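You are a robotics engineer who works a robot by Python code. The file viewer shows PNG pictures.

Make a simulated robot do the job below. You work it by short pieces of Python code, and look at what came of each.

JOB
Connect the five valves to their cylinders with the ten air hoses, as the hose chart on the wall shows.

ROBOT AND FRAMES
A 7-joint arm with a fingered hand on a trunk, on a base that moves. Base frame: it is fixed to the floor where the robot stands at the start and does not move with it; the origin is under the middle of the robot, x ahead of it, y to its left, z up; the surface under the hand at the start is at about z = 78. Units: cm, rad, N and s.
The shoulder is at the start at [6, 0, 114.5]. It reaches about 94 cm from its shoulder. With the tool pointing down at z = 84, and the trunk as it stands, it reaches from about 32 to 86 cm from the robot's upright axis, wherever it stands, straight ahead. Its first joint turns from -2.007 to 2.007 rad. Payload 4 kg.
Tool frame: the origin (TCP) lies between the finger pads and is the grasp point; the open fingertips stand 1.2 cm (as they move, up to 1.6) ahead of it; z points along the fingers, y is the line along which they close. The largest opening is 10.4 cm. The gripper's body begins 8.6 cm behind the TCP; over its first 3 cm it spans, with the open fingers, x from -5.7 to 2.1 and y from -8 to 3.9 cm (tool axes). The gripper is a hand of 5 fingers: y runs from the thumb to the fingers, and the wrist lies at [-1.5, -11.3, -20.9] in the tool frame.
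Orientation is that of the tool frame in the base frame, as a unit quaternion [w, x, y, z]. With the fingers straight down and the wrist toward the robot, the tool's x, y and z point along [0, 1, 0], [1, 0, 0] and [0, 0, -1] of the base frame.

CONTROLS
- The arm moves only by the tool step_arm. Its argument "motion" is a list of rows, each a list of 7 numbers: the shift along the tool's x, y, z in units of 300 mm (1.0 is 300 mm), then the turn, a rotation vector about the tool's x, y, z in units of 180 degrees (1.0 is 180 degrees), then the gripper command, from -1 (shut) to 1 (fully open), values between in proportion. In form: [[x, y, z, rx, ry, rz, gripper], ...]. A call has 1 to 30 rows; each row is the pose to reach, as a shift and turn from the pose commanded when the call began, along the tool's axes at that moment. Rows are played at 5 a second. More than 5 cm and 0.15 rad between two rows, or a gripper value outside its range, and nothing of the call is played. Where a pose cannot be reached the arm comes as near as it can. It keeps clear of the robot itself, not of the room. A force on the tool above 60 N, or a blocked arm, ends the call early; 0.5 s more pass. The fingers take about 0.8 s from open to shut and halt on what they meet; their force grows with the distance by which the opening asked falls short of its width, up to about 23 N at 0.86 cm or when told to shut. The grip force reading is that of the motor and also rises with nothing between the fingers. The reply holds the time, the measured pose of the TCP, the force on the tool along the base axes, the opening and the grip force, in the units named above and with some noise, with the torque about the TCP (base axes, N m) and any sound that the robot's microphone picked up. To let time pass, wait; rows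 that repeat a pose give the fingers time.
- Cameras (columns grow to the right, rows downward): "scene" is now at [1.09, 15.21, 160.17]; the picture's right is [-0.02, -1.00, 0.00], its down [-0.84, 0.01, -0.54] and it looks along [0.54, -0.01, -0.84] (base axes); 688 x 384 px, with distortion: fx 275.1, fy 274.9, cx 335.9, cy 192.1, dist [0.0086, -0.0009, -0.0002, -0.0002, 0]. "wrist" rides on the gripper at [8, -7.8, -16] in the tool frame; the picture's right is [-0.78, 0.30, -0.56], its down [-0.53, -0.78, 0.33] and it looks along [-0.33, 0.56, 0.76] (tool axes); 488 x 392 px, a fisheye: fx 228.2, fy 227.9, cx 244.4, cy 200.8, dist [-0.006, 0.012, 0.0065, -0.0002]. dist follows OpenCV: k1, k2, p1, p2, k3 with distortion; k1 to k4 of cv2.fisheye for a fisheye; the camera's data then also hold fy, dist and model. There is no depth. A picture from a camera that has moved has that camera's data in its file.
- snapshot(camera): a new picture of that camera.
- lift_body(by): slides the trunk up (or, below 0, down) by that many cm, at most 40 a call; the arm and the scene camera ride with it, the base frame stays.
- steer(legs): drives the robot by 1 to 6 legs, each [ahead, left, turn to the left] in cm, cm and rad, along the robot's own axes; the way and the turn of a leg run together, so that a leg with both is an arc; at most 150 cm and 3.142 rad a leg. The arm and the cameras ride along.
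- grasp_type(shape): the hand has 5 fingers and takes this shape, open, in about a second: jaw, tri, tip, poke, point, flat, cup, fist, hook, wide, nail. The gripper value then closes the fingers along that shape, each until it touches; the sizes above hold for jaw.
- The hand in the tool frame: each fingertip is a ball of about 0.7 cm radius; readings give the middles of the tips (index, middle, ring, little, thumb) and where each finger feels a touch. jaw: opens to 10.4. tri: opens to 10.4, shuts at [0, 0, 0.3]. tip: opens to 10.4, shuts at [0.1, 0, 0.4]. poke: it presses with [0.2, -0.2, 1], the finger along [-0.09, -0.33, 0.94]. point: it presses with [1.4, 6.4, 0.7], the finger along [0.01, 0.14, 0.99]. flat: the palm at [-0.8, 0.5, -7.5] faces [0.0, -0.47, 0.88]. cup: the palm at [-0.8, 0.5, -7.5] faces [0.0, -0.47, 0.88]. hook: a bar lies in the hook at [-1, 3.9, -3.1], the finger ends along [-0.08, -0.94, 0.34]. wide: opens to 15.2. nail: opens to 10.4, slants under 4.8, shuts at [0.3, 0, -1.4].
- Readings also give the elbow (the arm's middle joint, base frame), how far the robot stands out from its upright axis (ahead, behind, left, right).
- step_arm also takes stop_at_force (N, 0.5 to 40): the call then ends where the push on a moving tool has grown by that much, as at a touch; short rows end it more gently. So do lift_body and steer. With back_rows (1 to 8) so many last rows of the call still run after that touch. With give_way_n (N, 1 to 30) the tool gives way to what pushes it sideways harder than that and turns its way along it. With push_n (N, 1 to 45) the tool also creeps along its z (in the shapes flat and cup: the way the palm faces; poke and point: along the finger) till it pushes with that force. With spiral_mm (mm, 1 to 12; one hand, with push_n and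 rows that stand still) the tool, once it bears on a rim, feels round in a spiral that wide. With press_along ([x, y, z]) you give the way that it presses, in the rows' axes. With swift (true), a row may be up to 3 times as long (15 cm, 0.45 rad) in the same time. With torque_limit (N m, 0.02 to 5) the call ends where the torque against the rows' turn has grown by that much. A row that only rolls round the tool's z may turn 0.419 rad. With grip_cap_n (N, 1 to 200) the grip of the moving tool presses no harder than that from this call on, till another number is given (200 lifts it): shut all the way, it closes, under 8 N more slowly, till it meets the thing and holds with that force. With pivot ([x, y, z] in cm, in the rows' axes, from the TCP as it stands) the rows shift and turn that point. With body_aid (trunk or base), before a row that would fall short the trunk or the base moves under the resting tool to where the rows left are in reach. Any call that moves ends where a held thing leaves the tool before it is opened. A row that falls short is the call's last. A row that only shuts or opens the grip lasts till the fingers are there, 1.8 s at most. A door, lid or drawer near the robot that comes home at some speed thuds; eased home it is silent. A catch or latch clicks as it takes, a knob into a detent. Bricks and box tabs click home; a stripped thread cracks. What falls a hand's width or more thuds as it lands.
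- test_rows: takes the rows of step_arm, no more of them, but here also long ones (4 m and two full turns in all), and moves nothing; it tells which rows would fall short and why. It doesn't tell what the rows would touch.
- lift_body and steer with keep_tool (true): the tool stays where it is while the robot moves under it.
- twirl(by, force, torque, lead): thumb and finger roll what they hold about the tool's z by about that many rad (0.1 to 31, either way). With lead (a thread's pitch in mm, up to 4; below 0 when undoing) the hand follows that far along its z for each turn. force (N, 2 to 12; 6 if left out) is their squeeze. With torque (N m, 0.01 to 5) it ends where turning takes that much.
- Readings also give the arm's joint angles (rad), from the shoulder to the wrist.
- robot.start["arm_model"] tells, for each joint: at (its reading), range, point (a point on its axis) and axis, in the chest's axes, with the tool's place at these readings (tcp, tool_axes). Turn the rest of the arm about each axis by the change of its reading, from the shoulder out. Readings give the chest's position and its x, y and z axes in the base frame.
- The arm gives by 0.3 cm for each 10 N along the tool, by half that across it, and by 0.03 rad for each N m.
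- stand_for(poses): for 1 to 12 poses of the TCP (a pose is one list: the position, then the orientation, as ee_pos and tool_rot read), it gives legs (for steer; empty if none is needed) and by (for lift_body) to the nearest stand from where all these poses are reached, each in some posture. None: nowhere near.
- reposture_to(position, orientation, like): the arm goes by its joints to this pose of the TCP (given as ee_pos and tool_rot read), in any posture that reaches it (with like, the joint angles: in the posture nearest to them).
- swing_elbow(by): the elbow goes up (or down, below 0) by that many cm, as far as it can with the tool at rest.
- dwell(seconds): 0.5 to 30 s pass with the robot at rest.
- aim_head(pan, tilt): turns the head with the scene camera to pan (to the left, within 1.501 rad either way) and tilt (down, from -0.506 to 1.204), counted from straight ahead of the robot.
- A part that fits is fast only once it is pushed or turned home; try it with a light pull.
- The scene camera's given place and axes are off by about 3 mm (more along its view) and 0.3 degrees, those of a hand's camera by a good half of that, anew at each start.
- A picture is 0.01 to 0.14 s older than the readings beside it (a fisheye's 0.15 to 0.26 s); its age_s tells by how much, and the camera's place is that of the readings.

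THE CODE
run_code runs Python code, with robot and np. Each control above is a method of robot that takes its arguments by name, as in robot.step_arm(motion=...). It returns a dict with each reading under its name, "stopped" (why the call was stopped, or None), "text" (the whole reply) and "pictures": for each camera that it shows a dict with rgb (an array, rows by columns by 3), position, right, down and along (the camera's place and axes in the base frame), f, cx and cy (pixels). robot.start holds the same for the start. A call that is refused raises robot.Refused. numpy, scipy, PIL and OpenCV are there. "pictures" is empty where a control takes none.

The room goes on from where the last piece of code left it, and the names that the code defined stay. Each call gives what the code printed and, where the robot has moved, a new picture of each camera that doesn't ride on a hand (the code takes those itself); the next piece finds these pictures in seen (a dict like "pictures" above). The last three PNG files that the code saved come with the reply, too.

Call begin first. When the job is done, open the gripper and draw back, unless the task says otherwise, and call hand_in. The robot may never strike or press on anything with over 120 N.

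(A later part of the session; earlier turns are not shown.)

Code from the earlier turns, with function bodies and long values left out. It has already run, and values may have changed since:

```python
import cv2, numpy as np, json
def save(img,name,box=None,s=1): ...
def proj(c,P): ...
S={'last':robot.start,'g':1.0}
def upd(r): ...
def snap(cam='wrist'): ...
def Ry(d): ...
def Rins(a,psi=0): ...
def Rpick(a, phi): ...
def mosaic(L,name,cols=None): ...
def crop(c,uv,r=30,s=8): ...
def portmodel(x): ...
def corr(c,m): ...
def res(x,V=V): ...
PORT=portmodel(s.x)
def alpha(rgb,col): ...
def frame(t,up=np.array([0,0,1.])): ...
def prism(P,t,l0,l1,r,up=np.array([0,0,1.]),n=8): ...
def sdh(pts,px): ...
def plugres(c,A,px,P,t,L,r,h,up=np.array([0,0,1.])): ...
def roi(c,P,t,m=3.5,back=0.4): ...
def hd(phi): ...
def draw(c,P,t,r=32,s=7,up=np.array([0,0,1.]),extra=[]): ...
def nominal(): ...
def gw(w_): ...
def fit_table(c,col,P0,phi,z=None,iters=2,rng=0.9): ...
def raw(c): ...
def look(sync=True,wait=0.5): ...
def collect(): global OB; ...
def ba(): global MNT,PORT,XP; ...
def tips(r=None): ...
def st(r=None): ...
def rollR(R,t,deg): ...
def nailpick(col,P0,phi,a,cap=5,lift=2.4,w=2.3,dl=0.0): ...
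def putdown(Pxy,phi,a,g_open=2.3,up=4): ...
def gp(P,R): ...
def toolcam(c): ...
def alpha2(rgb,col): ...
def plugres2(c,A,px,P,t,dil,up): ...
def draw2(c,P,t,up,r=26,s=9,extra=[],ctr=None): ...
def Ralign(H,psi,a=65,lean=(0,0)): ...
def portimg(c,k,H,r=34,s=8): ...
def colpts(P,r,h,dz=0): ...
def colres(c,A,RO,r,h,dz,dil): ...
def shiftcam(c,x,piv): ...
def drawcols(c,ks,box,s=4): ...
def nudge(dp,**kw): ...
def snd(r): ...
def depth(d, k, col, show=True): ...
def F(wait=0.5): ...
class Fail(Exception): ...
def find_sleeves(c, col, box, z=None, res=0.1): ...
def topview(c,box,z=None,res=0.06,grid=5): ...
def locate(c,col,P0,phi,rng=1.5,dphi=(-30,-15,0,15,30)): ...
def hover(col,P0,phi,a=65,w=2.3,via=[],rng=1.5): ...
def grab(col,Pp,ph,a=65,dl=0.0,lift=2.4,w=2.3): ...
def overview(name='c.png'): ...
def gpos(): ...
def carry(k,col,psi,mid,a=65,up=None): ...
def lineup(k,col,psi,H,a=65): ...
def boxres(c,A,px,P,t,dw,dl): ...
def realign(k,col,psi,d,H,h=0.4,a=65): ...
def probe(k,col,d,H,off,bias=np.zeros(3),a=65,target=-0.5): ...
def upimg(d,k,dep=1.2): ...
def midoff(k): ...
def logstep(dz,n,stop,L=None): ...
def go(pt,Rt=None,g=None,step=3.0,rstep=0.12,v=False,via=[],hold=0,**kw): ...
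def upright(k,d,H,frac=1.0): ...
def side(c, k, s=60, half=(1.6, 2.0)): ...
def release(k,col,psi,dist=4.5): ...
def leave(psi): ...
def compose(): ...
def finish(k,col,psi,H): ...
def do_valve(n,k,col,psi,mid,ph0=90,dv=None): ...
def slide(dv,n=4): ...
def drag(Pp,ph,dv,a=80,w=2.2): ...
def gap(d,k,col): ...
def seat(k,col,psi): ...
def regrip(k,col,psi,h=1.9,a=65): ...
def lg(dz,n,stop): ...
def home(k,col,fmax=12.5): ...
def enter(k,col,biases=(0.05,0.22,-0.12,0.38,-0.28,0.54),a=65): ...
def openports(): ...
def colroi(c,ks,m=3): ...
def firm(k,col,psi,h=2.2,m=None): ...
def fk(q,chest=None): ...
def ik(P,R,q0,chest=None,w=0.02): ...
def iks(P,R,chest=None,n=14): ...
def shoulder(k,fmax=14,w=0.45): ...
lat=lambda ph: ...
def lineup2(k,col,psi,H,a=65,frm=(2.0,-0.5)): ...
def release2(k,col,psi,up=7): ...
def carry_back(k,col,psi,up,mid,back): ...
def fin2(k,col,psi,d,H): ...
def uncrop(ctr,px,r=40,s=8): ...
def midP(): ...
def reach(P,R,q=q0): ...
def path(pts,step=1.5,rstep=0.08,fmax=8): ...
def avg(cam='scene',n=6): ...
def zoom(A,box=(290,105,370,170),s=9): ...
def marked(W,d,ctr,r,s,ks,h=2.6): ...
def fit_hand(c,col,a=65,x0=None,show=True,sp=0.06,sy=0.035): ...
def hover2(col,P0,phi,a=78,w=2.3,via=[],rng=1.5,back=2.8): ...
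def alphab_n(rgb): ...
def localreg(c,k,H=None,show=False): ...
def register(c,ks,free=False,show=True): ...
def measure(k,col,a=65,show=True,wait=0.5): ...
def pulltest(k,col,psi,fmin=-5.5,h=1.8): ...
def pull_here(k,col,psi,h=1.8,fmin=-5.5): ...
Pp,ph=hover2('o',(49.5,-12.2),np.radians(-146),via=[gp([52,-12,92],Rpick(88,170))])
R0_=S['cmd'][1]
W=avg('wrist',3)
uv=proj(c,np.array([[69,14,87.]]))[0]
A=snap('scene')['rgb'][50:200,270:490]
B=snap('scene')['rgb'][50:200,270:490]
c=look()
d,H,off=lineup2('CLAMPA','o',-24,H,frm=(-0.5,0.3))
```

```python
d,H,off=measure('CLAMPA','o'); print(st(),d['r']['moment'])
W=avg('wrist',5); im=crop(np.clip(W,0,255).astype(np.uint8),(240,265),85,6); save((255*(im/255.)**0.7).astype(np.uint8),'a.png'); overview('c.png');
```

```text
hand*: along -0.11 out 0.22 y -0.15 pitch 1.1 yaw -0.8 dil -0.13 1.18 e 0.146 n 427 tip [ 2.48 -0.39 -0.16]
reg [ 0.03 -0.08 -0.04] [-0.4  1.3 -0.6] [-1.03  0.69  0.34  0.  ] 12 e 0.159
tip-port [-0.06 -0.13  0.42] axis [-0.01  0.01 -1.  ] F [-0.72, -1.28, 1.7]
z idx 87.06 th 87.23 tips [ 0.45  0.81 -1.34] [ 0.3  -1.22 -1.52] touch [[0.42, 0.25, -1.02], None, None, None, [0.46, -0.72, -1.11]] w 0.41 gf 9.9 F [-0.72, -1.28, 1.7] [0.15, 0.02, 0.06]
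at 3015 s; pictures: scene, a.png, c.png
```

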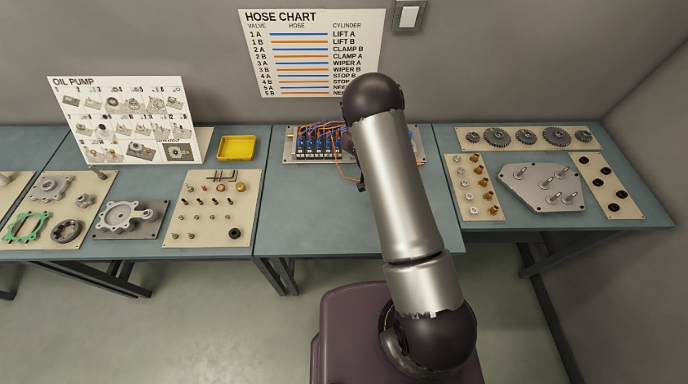

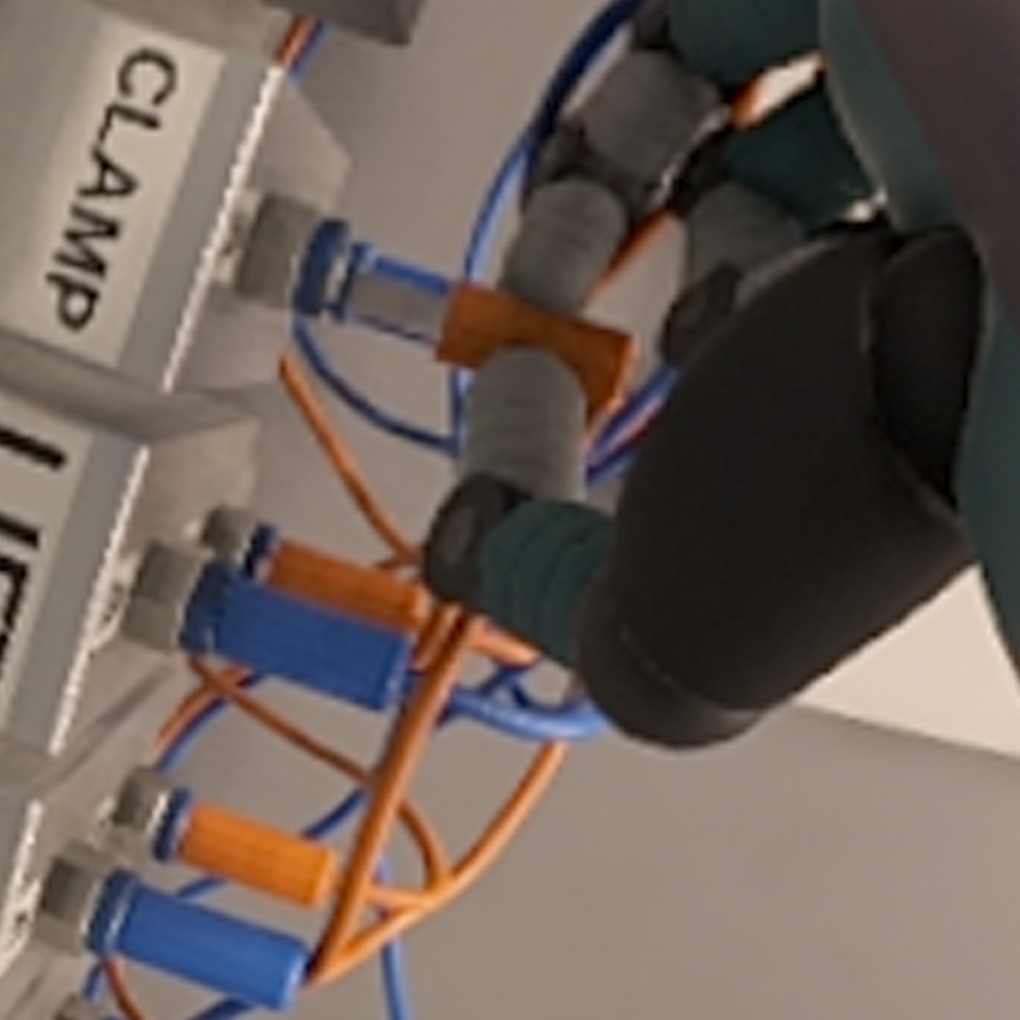

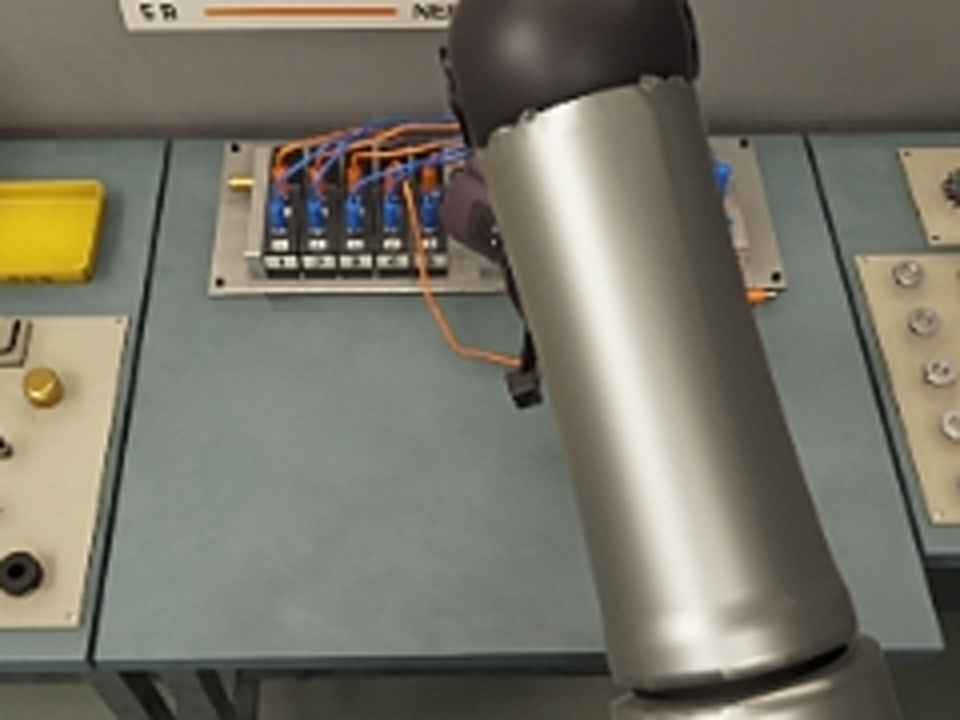

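```python
def rep(tag):
    r=upd(robot.dwell(seconds=0.5)); print(tag,np.round(gpos()-PORT['CLAMPA'],2),'F',r['mean force'],'M',r['moment'],'gf',r['gripper_force'],[t for t in r.get('touch') or [] if t])
u=hd(np.radians(-24))
nudge([0,0,1.0],step=0.3); rep('up')
nudge(-u*3.0,step=0.5); rep('back')
d,H,off=measure('CLAMPA','o',show=False)
Ri=Ralign(H,-17); dp=S['cmd'][0]-d['pose'][0]
go(PORT['CLAMPA']+[-3,0,0.5]-Ri@H['tip']+dp,Ri,step=0.4,rstep=0.04); rep('low')
for i in range(3):
    nudge([1.0,0,0],step=0.3); rep('fwd')
d,H,off=measure('CLAMPA','o'); mosaic([H['img'],portimg(d,'CLAMPA',H,s=7)],'a.png'); save(d['rgb'],'b.png',s=2)
```

```text
up [0.   0.33 3.89] F [0.18, -0.31, -0.3] M [-0.03, 0.02, 0.05] gf 4.6 [[0.28, 0.32, -1.23], [0.37, -0.83, -1.17]]
back [-2.74  1.55  3.89] F [0.21, -0.08, -0.13] M [-0.04, -0.03, 0.04] gf 4.3 [[0.31, 0.32, -1.22], [0.35, -0.8, -1.26]]
low [-3.19  0.46  3.1 ] F [-0.25, 0.06, -0.23] M [0.0, -0.06, -0.01] gf 4.1 [[0.34, 0.31, -1.23], [0.32, -0.83, -1.27]]
fwd [-2.19  0.46  3.1 ] F [0.11, -0.16, 0.0] M [0.03, 0.0, -0.02] gf 4.4 [[0.27, 0.26, -1.25], [0.3, -0.84, -1.19]]
fwd [-1.19  0.46  3.1 ] F [-0.17, -0.03, 0.1] M [-0.02, -0.02, 0.01] gf 4.4 [[0.38, 0.26, -1.21], [0.32, -0.84, -1.25]]
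fwd [-0.19  0.46  3.1 ] F [-0.46, -0.04, 0.09] M [-0.02, -0.01, -0.01] gf 3.8 [[0.33, 0.29, -1.19], [0.27, -0.64, -1.22]]
hand*: along -0.08 out 0.21 y -0.07 pitch 1.6 yaw -1.8 dil -0.31 0.86 e 0.108 n 432 tip [ 2.41 -0.4  -0.03]
reg [ 0.03 -0.21  0.2 ] [ 0.4  0.3 -0.6] [-1.07  0.69  0.34 -0.  ] 11 e 0.164
tip-port [-0.06  0.05  0.55] axis [-0.    0.01 -1.  ] F [-0.62, -0.28, 0.02]
at 3027 s; pictures: scene, a.png, b.png
```

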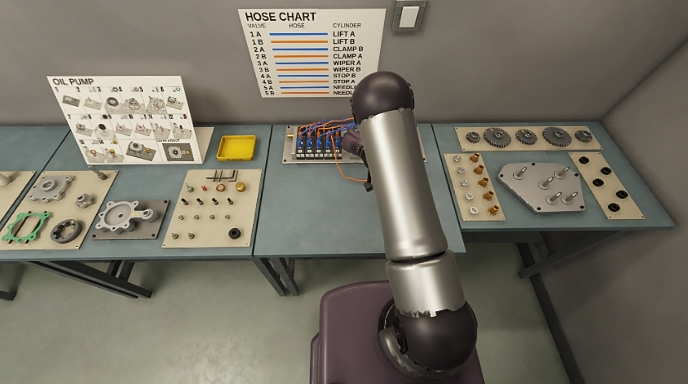

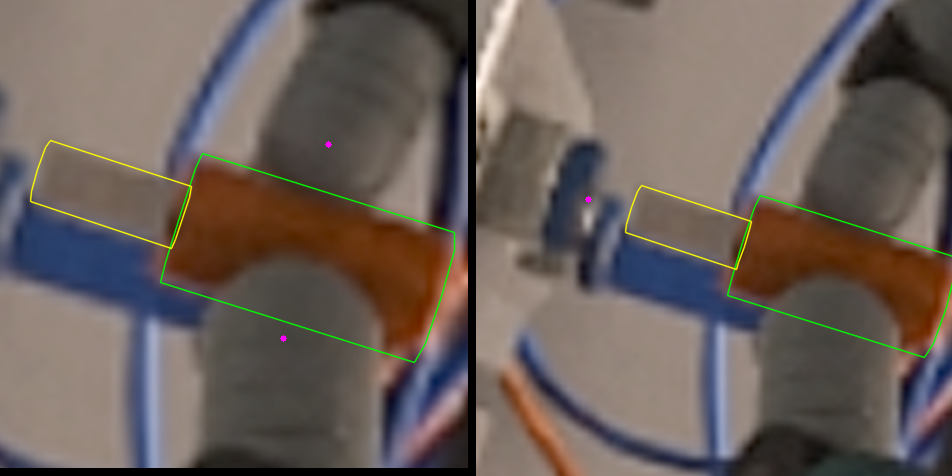

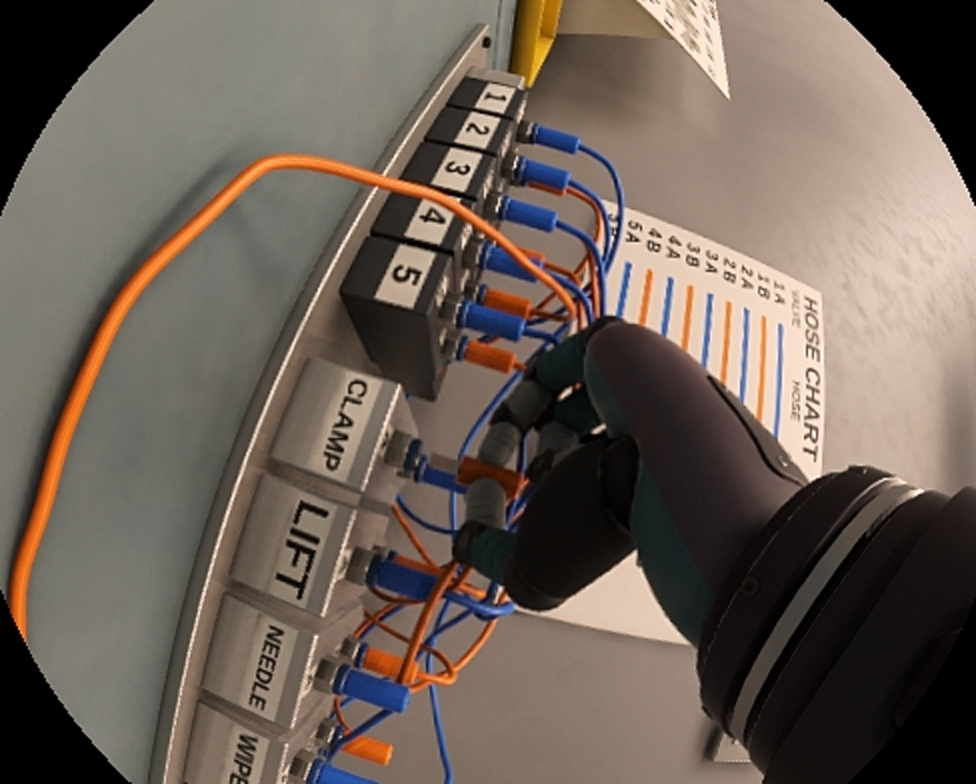

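```python
d,H,off=enter('CLAMPA','o',biases=(0.08,0.24,-0.08,0.4,-0.24)); print(st(),d['r']['moment']); save(d['rgb'],'b.png',s=2)
```

```text
bias 0.08 > > 0.13/0.1 -0.02/-0.1 -0.07/0.4 -0.19/1.8 -0.31/3.6 -0.36/4.2 -0.56/4.5 off [ 0.04  0.   -0.56] F [0.54 0.03 4.54] along -0.15 y -0.06 pitch 1.8 yaw -2.1 e 0.13 w 0.38
z idx 85.99 th 86.15 tips [ 0.33  0.78 -1.2 ] [ 0.23 -1.25 -1.53] touch [[0.43, 0.33, -1.05], None, None, None, [0.39, -0.75, -1.14]] w 0.38 gf 9.9 F [0.54, 0.03, 4.54] [0.04, 0.07, -0.01]
at 3038 s; pictures: scene, a.png, b.png
```

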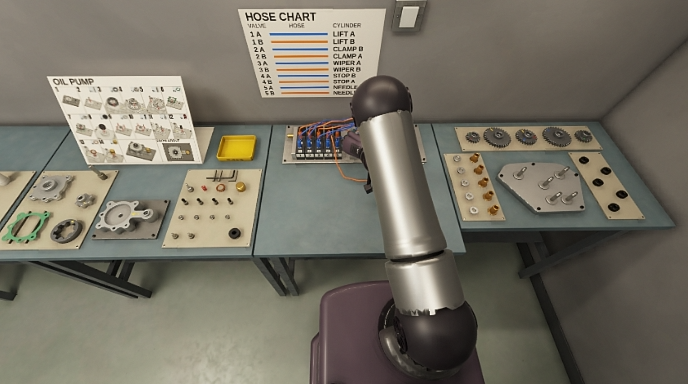

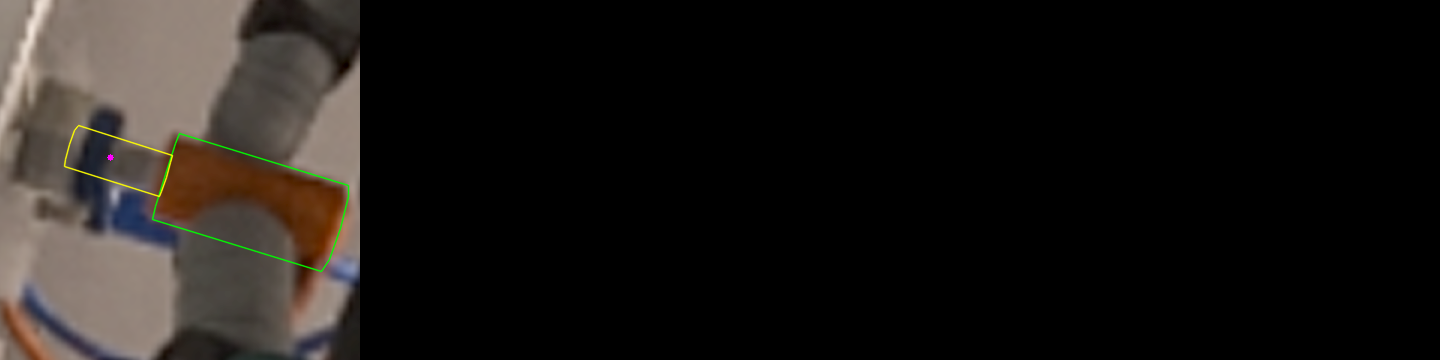

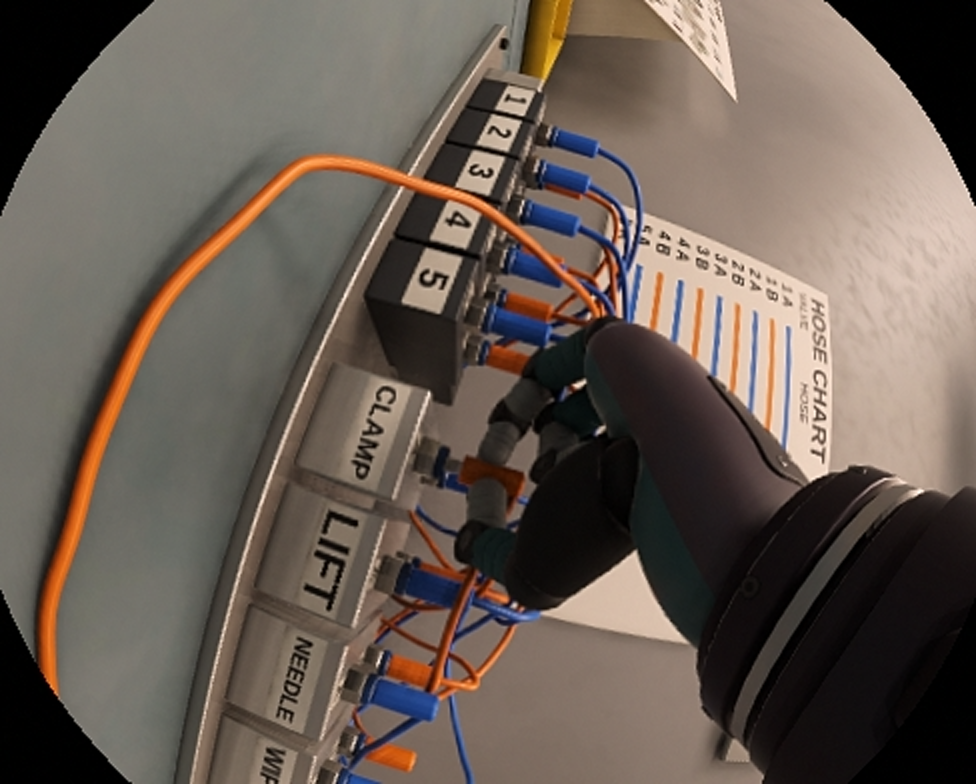

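```python
seat('CLAMPA','o',-17); d=release2('CLAMPA','o',-17,up=3); S['x0']=None
r=go(*gp([56,7,92],S['cmd'][1]),step=1.0,stop_at_force=5); print(r['stopped']); c=look(); save(c['rgb'],'b.png',s=2)
```

```text
open: gap 0.59 mid [-0.14  0.25  1.85]
push 3.9 6.5 8.7 10.1 12.8 9.5* 13.0* 17.0* [-2.5  -0.25 17.04] mid [-0.13  0.06  1.39] gap 0.02 ['heard: snap']
pull 13.5 9.3 5.2 2.3 1.1/0.02 1.2/0.02 -0.3/0.02 -2.9/0.02 -4.8/0.08 mid [-0.11  0.02  1.63] []
home 0.2 4.0 6.5 9.6 10.6 11.6 14.5 gap 0.02 mid [0.04 0.07 1.43]
final gap 0.05
None
at 3092 s; pictures: scene, a.png, b.png
```

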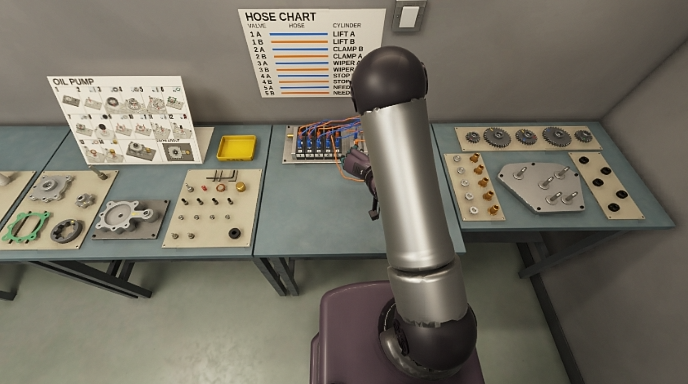

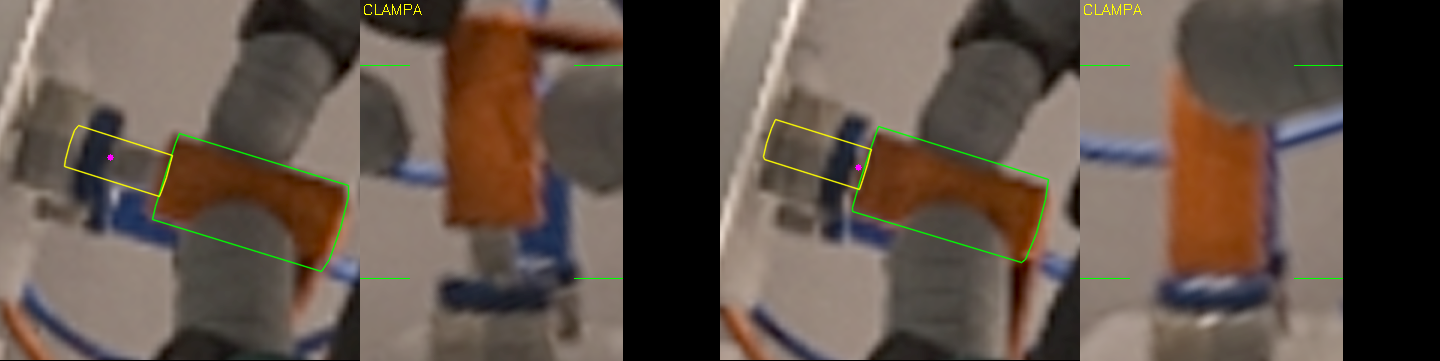

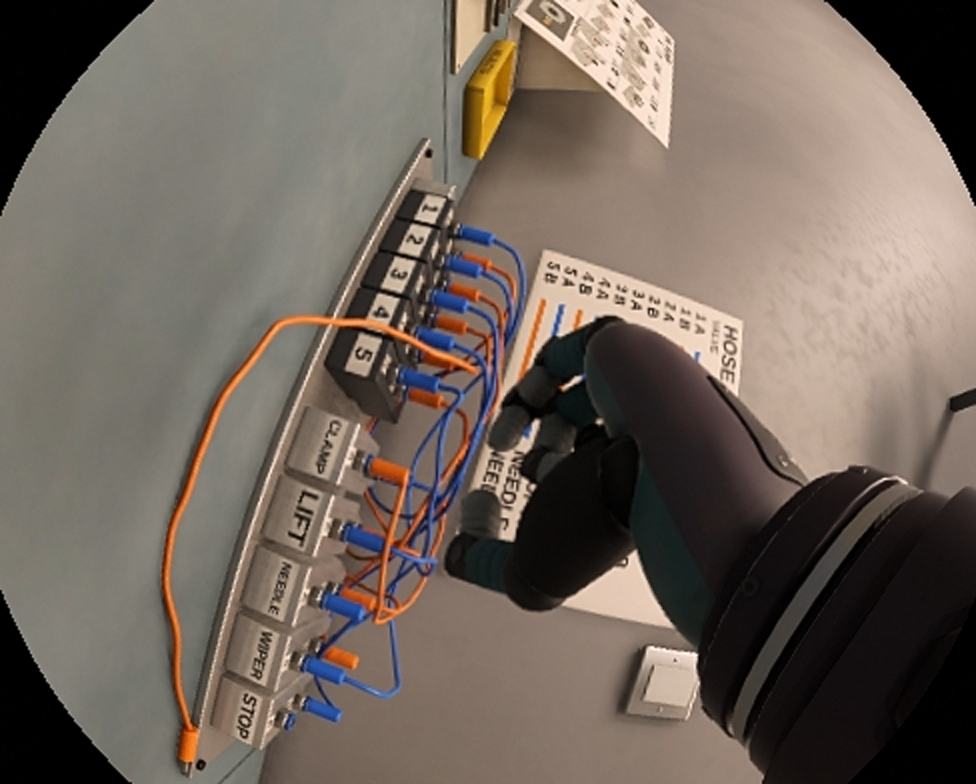

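```python
Rq=Rpick(90,115)
r=go(*gp([60,-11,83.5],Rq),g=gw(1.4),via=[gp([54,0,94],Rins(25,-30)),gp([58,-10,90],Rq)],step=2.5,rstep=0.1); print(r['stopped'],r['joint angles'])
c=look(); save(topview(c,(54,68,-20,0),z=78.2,res=0.025,grid=2),'a.png')
```

```text
None [0.209, 1.005, -0.223, 1.606, -1.552, -0.593, 0.997]
at 3097 s; pictures: scene, a.png
```

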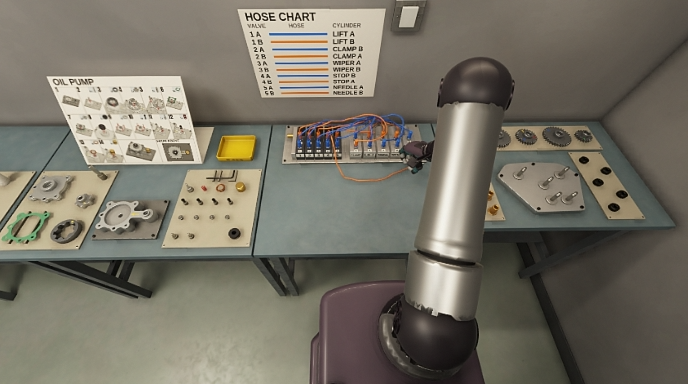

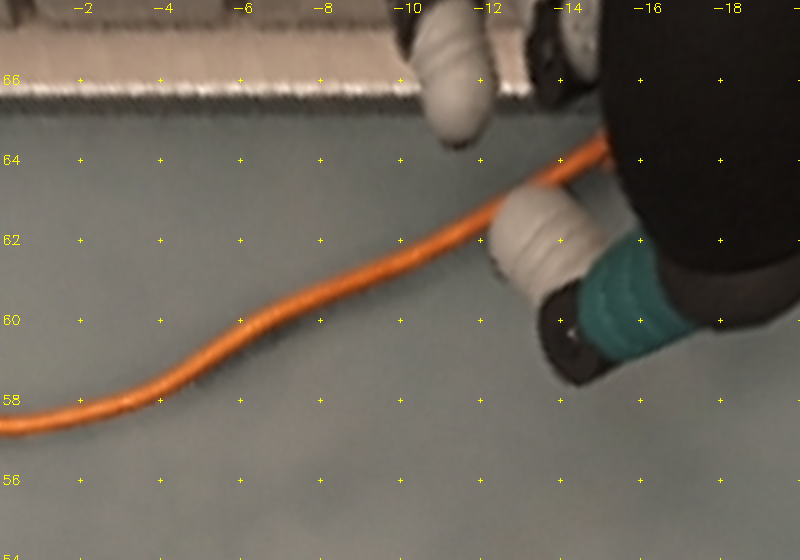

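```python
Rq=Rpick(90,98); Q=np.array([60.55,-8.0,78.8])
r=go(*gp(Q+[0,0,4],Rq),step=1.5)
r=go(*gp(Q+[0,0,-0.6],Rq),step=0.3,stop_at_force=2.5); c=look(sync=False); L=[crop(c,(240,235),45,5)]; print(gpos(),st())
if gpos()[2]<79.05:
    p,R=S['cmd']; r=go(p,R,g=-1,hold=6,grip_cap_n=5,push_n=2.5,press_along=list(R.T@[0,0,-1.])); c=look(sync=False); L.append(crop(c,(240,235),45,5)); print(st())
    r=nudge([-0.5,0,2.5],step=0.5,stop_at_force=6); c=look(); L.append(crop(c,(240,235),45,5)); print(st())
mosaic(L,'a.png')
```

```text
[60.56 -7.94 78.67] z idx 78.62 th 78.78 tips [ 0.19  1.42 -1.29] [ 0.34 -1.52 -1.45] touch [[0.74, 0.99, -0.51], None, None, None, None] w 1.28 gf 0.1 F [0.09, -0.37, 1.39]
z idx 78.60 th 78.76 tips [ 0.38  0.58 -1.29] [ 0.34 -0.85 -1.45] touch [[0.77, 0.81, -0.53], None, None, None, None] w 0.02 gf 4.8 F [0.47, -0.45, 2.37]
z idx 81.08 th 81.24 tips [ 0.38  0.58 -1.29] [ 0.34 -0.85 -1.45] touch None w 0.02 gf 5.3 F [-0.02, -0.13, -0.15]
at 3108 s; pictures: scene, a.png
```

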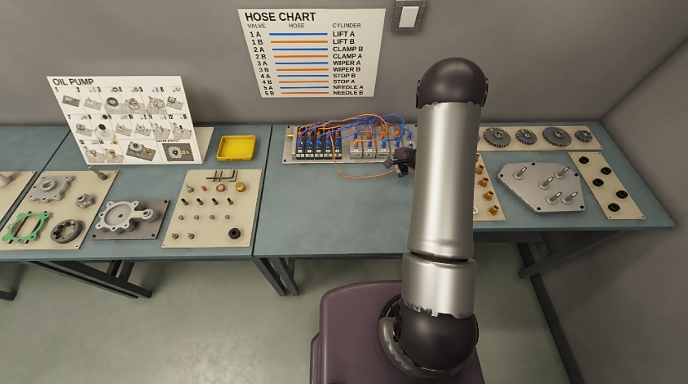

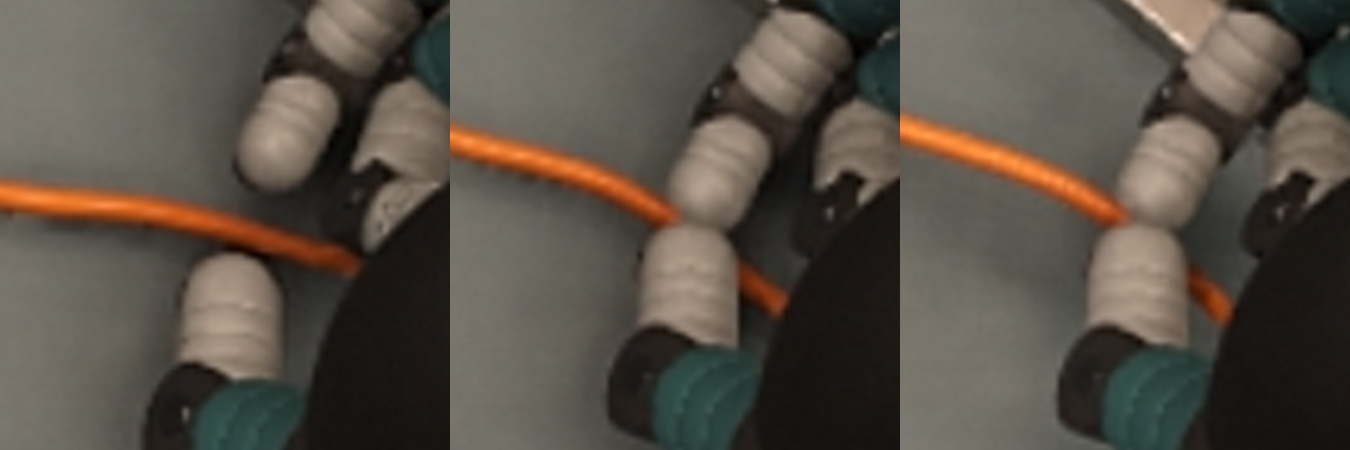

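```python
r=go(*gp([58,-9,91],Rq),step=0.8,stop_at_force=6); print(r['stopped'])
Rq=Rpick(90,80)
r=go(*gp([49,-7,91],Rq),step=1.0,rstep=0.06); c=look(); save(c['rgb'],'b.png',s=1.5)
r=go(*gp([49,-6.5,87],Rq),step=0.6,stop_at_force=4)
r=go(*gp([51.5,-2,80.3],Rq),step=0.5,stop_at_force=3)
p,R=S['cmd']; r=go(p,R,g=gw(1.8),hold=4); nudge([0,0,6],step=1)
r=go(*gp([52,-20,90],Rpick(90,100)),step=2)
c=look(); save(topview(c,(38,68,-22,14),z=78.6,res=0.045),'c.png')
```

```text
None
at 3129 s; pictures: scene, b.png, c.png
```

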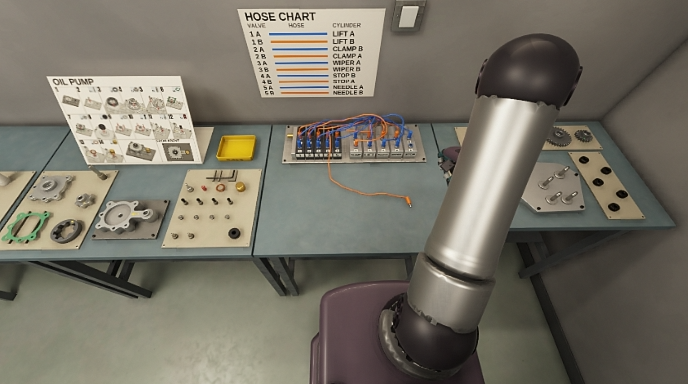

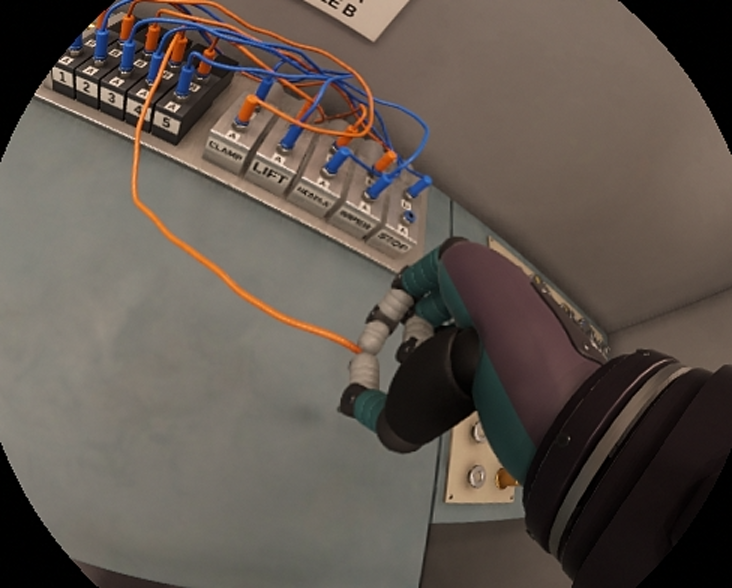

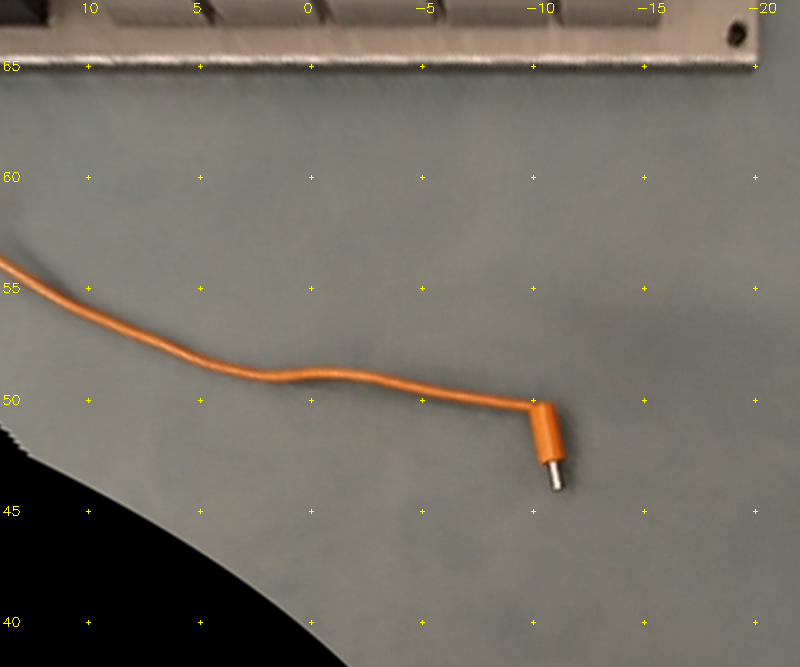

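```python
Pp,ph=hover2('o',(48.6,-10.6),np.radians(-171),via=[gp([52,-14,90],Rpick(88,160))])
H=grab('o',Pp,ph,dl=0.1); print(S['last']['joint angles'])
R0_=S['cmd'][1]
path([((50,-12,88),R0_),((56,-15,99),Rpick(90,185)),((65,-18,106),Rins(65,0)),((75,-19,107),Rins(65,0))]); A=snap('scene')['rgb'][50:200,270:490]
path([((77,-19,98),Rins(65,5)),((69,-16,94),Rins(65,20))]); B=snap('scene')['rgb'][50:200,270:490]
mosaic([cv2.resize(x,None,fx=3,fy=3,interpolation=cv2.INTER_CUBIC) for x in(A,B)],'c.png')
c=look(); H=fit_hand(c,'o'); save(c['rgb'],'b.png',s=2)
```

```text
plug [ 48.42 -10.6   78.58] -166.6 e 0.293 sc 0.99 [0.206, 1.199, -0.291, 1.21, -2.409, -1.396, 0.723]
G at [ 48.32 -10.7   78.79] None
z idx 81.07 th 81.10 tips [ 0.39  0.9  -1.33] [ 0.13 -1.27 -1.49] touch [[0.31, 0.41, -1.16], None, None, None, [0.29, -0.72, -1.32]] w 0.5 gf 4.6 F [-0.02, 0.32, -0.31]
hand: along -0.23 out 0.21 y -0.03 pitch 2.5 yaw -1.8 dil -0.00 1.52 e 0.131 tip [ 2.23 -0.3  -0.14]
[0.161, 1.321, -0.342, 1.093, -2.508, -1.546, 0.831]
[ 50 -12  88] w 0.5 F [0.9, -0.3, 0.0] [[0.31, 0.34, -1.2], None, None, None, [0.16, -0.66, -1.31]] []
[ 56 -15  99] w 0.5 F [-0.7, -0.6, -0.2] [[0.42, 0.4, -1.24], None, None, None, [0.13, -0.8, -1.3]] []
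[ 65 -18 106] w 0.5 F [0.9, 0.3, -0.4] [[0.28, 0.42, -1.23], None, None, None, [0.2, -0.73, -1.29]] []
[ 75 -19 107] w 0.5 F [-0.4, -0.6, -0.9] [[0.34, 0.39, -1.24], None, None, None, [0.23, -0.68, -1.27]] []
[ 77 -19  98] w 0.5 F [0.2, -0.2, -0.7] [[0.27, 0.46, -1.28], None, None, None, [0.15, -0.74, -1.33]] []
[ 69 -16  94] w 0.5 F [-0.1, 0.1, -0.6] [[0.31, 0.38, -1.25], None, None, None, [0.18, -0.71, -1.31]] []
hand: along -0.26 out 0.21 y 0.00 pitch 0.6 yaw -0.3 dil -0.18 1.49 e 0.196 tip [ 2.25 -0.22 -0.23]
at 3158 s; pictures: scene, a.png, c.png, b.png
```

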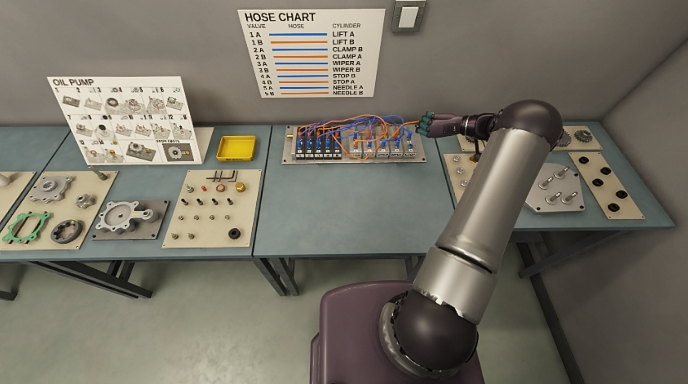

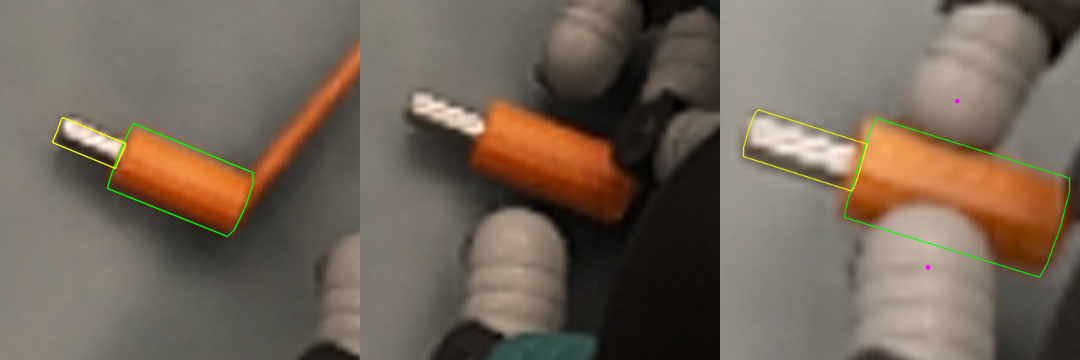

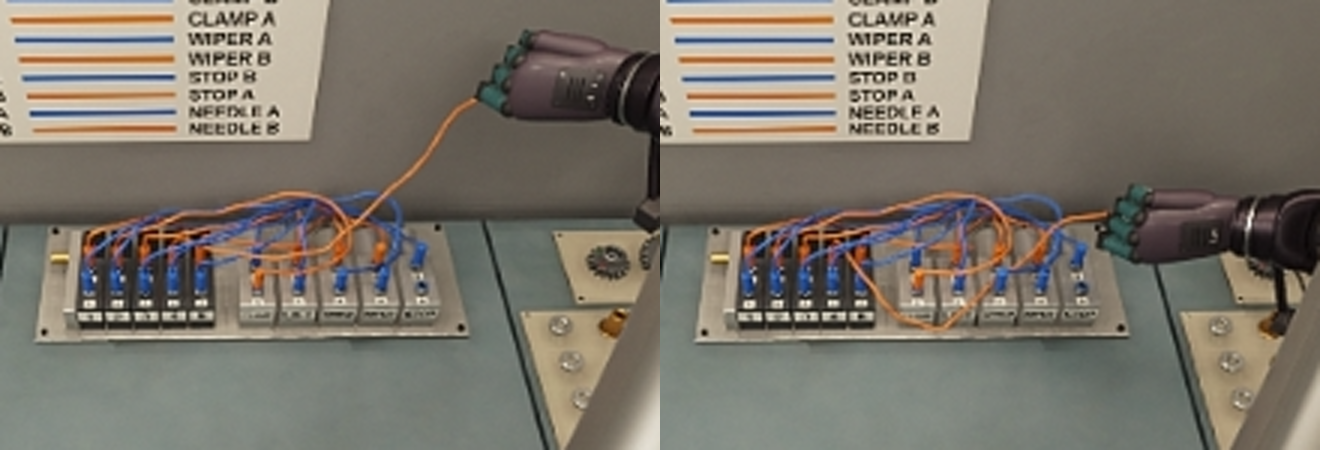

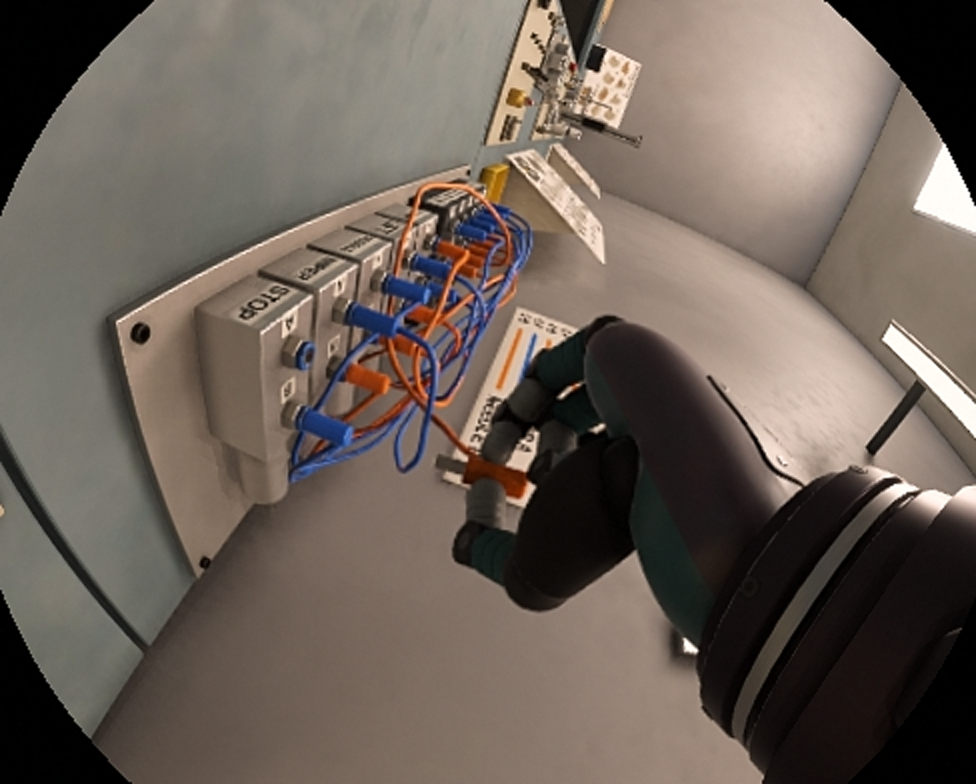

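```python
S['x0']=np.array([-0.25,0.21,-0.03,0.025,-0.02,-0.3,1.45]); k='STOPA'; psi=23
print(S['last']['joint angles'],S['last']['elbow'])
c=look(); H=fit_hand(c,'o'); Ri=Ralign(H,psi); u=hd(np.radians(psi))
r=go(PORT[k]-u*2.5+[0,0,1.0]-Ri@H['tip'],Ri,step=1.0,via=[(PORT[k]-u*2.5+[0,-1,5]-Ri@H['tip'],Ri)]); print(r['stopped'])
d,H,off=measure(k,'o',show=False); Ri=Ralign(H,psi); dp=S['cmd'][0]-d['pose'][0]
r=go(PORT[k]+[0,0,0.7]-Ri@H['tip']+dp,Ri,step=0.4,stop_at_force=3); print(r['stopped'])
d,H,off=measure(k,'o'); print(st()); mosaic([H['img'],portimg(d,k,H,s=7)],'a.png'); save(d['rgb'],'b.png',s=2)
```

```text
[0.553, 1.216, -0.028, 1.031, -1.845, -1.403, -0.394] [33.89, -17.23, 126.11]
hand*: along -0.28 out 0.20 y -0.04 pitch 2.2 yaw -2.3 dil -0.22 1.43 e 0.116 n 423 tip [ 2.21 -0.35 -0.18]
None
None
hand*: along -0.25 out 0.20 y -0.04 pitch 2.8 yaw -3.5 dil 0.44 1.57 e 0.088 n 331 tip [ 2.22 -0.4  -0.15]
reg [-0.03  0.01  0.01] [ 0.7 -0.2  0.3] [ 0.41  0.69  0.34 -0.  ] 3 e 0.318
tip-port [ 0.13 -0.06  0.65] axis [ 0.01 -0.01 -1.  ] F [0.05, -0.09, -0.14]
z idx 87.33 th 87.49 tips [ 0.39  0.9  -1.33] [ 0.17 -1.32 -1.48] touch [[0.37, 0.43, -1.18], None, None, None, [0.18, -0.73, -1.32]] w 0.5 gf 5.7 F [0.05, -0.09, -0.14]
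at 3164 s; pictures: scene, a.png, b.png
```

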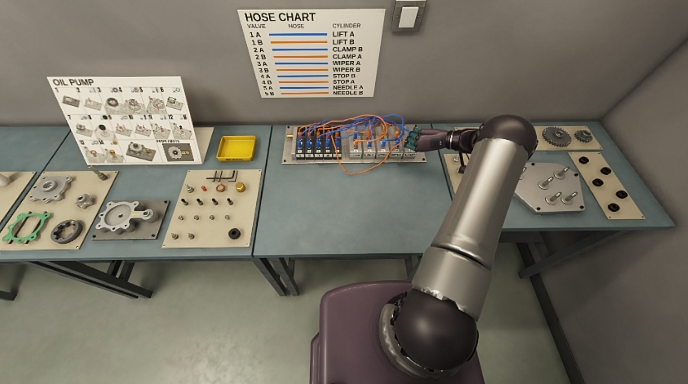

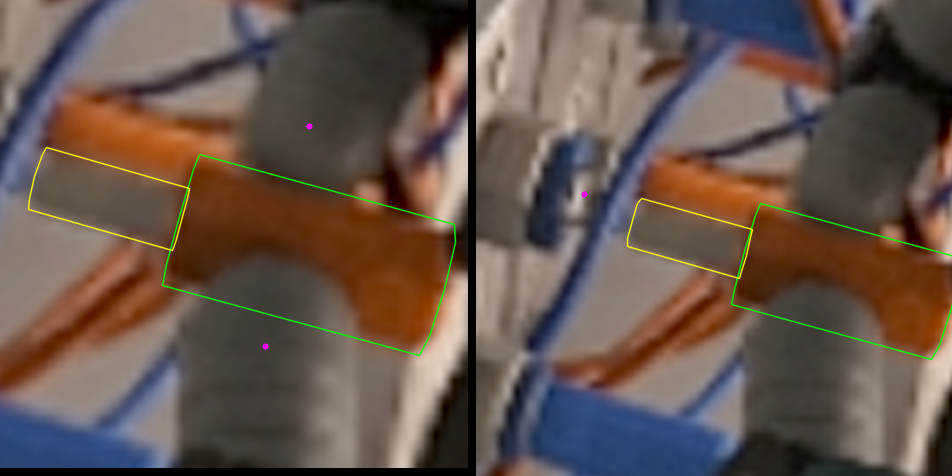

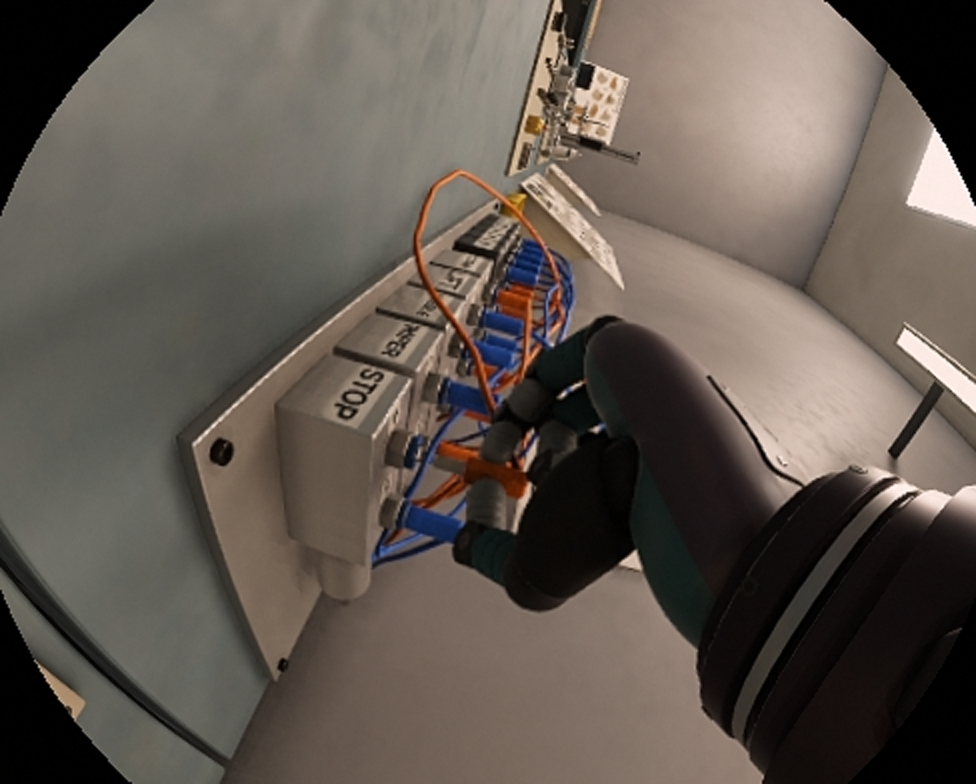

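```python
S['loc']=True; S.pop('shift',None); L=[]
d,H,off=measure(k,'o'); L.append(portimg(d,k,H,r=30,s=7))
nudge(-off+[0,0,0.35],step=0.3); d,H,off=measure(k,'o'); L.append(portimg(d,k,H,r=30,s=7)); mosaic(L,'a.png')
```

```text
hand*: along -0.25 out 0.20 y -0.04 pitch 2.8 yaw -3.4 dil 0.43 1.58 e 0.088 n 333 tip [ 2.23 -0.4  -0.14]
loc [-0.09  0.15 -1.42] e 0.142
tip-port [ 0.1  -0.    0.79] axis [ 0.01 -0.01 -1.  ] F [0.13, -0.09, 0.09]
hand*: along -0.27 out 0.18 y 0.03 pitch 3.2 yaw -5.4 dil 1.57 1.68 e 0.128 n 380 tip [ 2.19 -0.42 -0.16]
loc [ 0.02  0.11 -1.18] e 0.194
tip-port [-0.08 -0.1   0.33] axis [ 0.03 -0.04 -1.  ] F [0.54, 0.21, -0.13]
at 3166 s; pictures: scene, a.png
```

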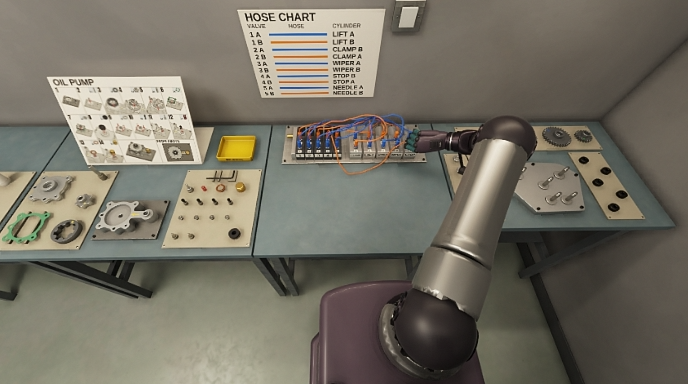

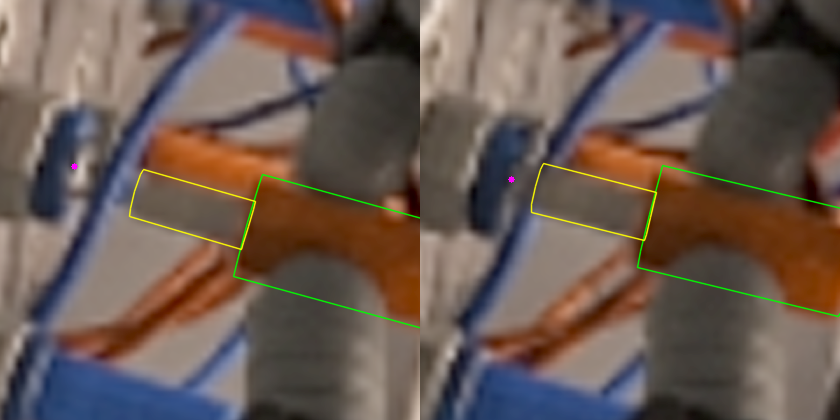

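```python
psi=17
xp=S['x0']; ar=np.radians(65); t0=np.array([np.sin(ar),0,np.cos(ar)]); n0=np.array([-np.cos(ar),0,np.sin(ar)])
Hh=dict(H); t=t0+0.035*n0-0.035*np.array([0,1.,0]); Hh['t']=t/np.linalg.norm(t)
d,H,off=realign(k,'o',psi,d,Hh); save(portimg(d,k,H,r=30,s=7),'c.png')
d,H,off=enter(k,'o',biases=(0.08,0.24,-0.08,0.4,-0.24)); print(st())
```

```text
hand*: along -0.27 out 0.20 y -0.05 pitch 2.7 yaw -3.1 dil 0.32 1.58 e 0.066 n 338 tip [ 2.2  -0.39 -0.15]
loc [ 0.04  0.01 -1.19] e 0.27
tip-port [0.04 0.07 0.39] axis [ 0.02 -0.01 -1.  ] F [0.45, -0.29, -0.07]
bias 0.08 > 0.12/-0.1 0.01/-0.0 -0.07/0.2 -0.18/1.6 -0.29/2.9 -0.37/4.5 -0.55/4.9 off [-0.05  0.04 -0.55] F [0.07 1.66 4.89] along -0.36 y -0.03 pitch 2.0 yaw -1.7 e 0.14 w 0.46
z idx 85.79 th 85.88 tips [ 0.32  0.83 -1.29] [ 0.23 -1.22 -1.52] touch [[0.44, 0.37, -1.09], None, None, None, [0.2, -0.72, -1.22]] w 0.46 gf 10.1 F [0.07, 1.66, 4.89]
at 3178 s; pictures: scene, c.png, a.png
```

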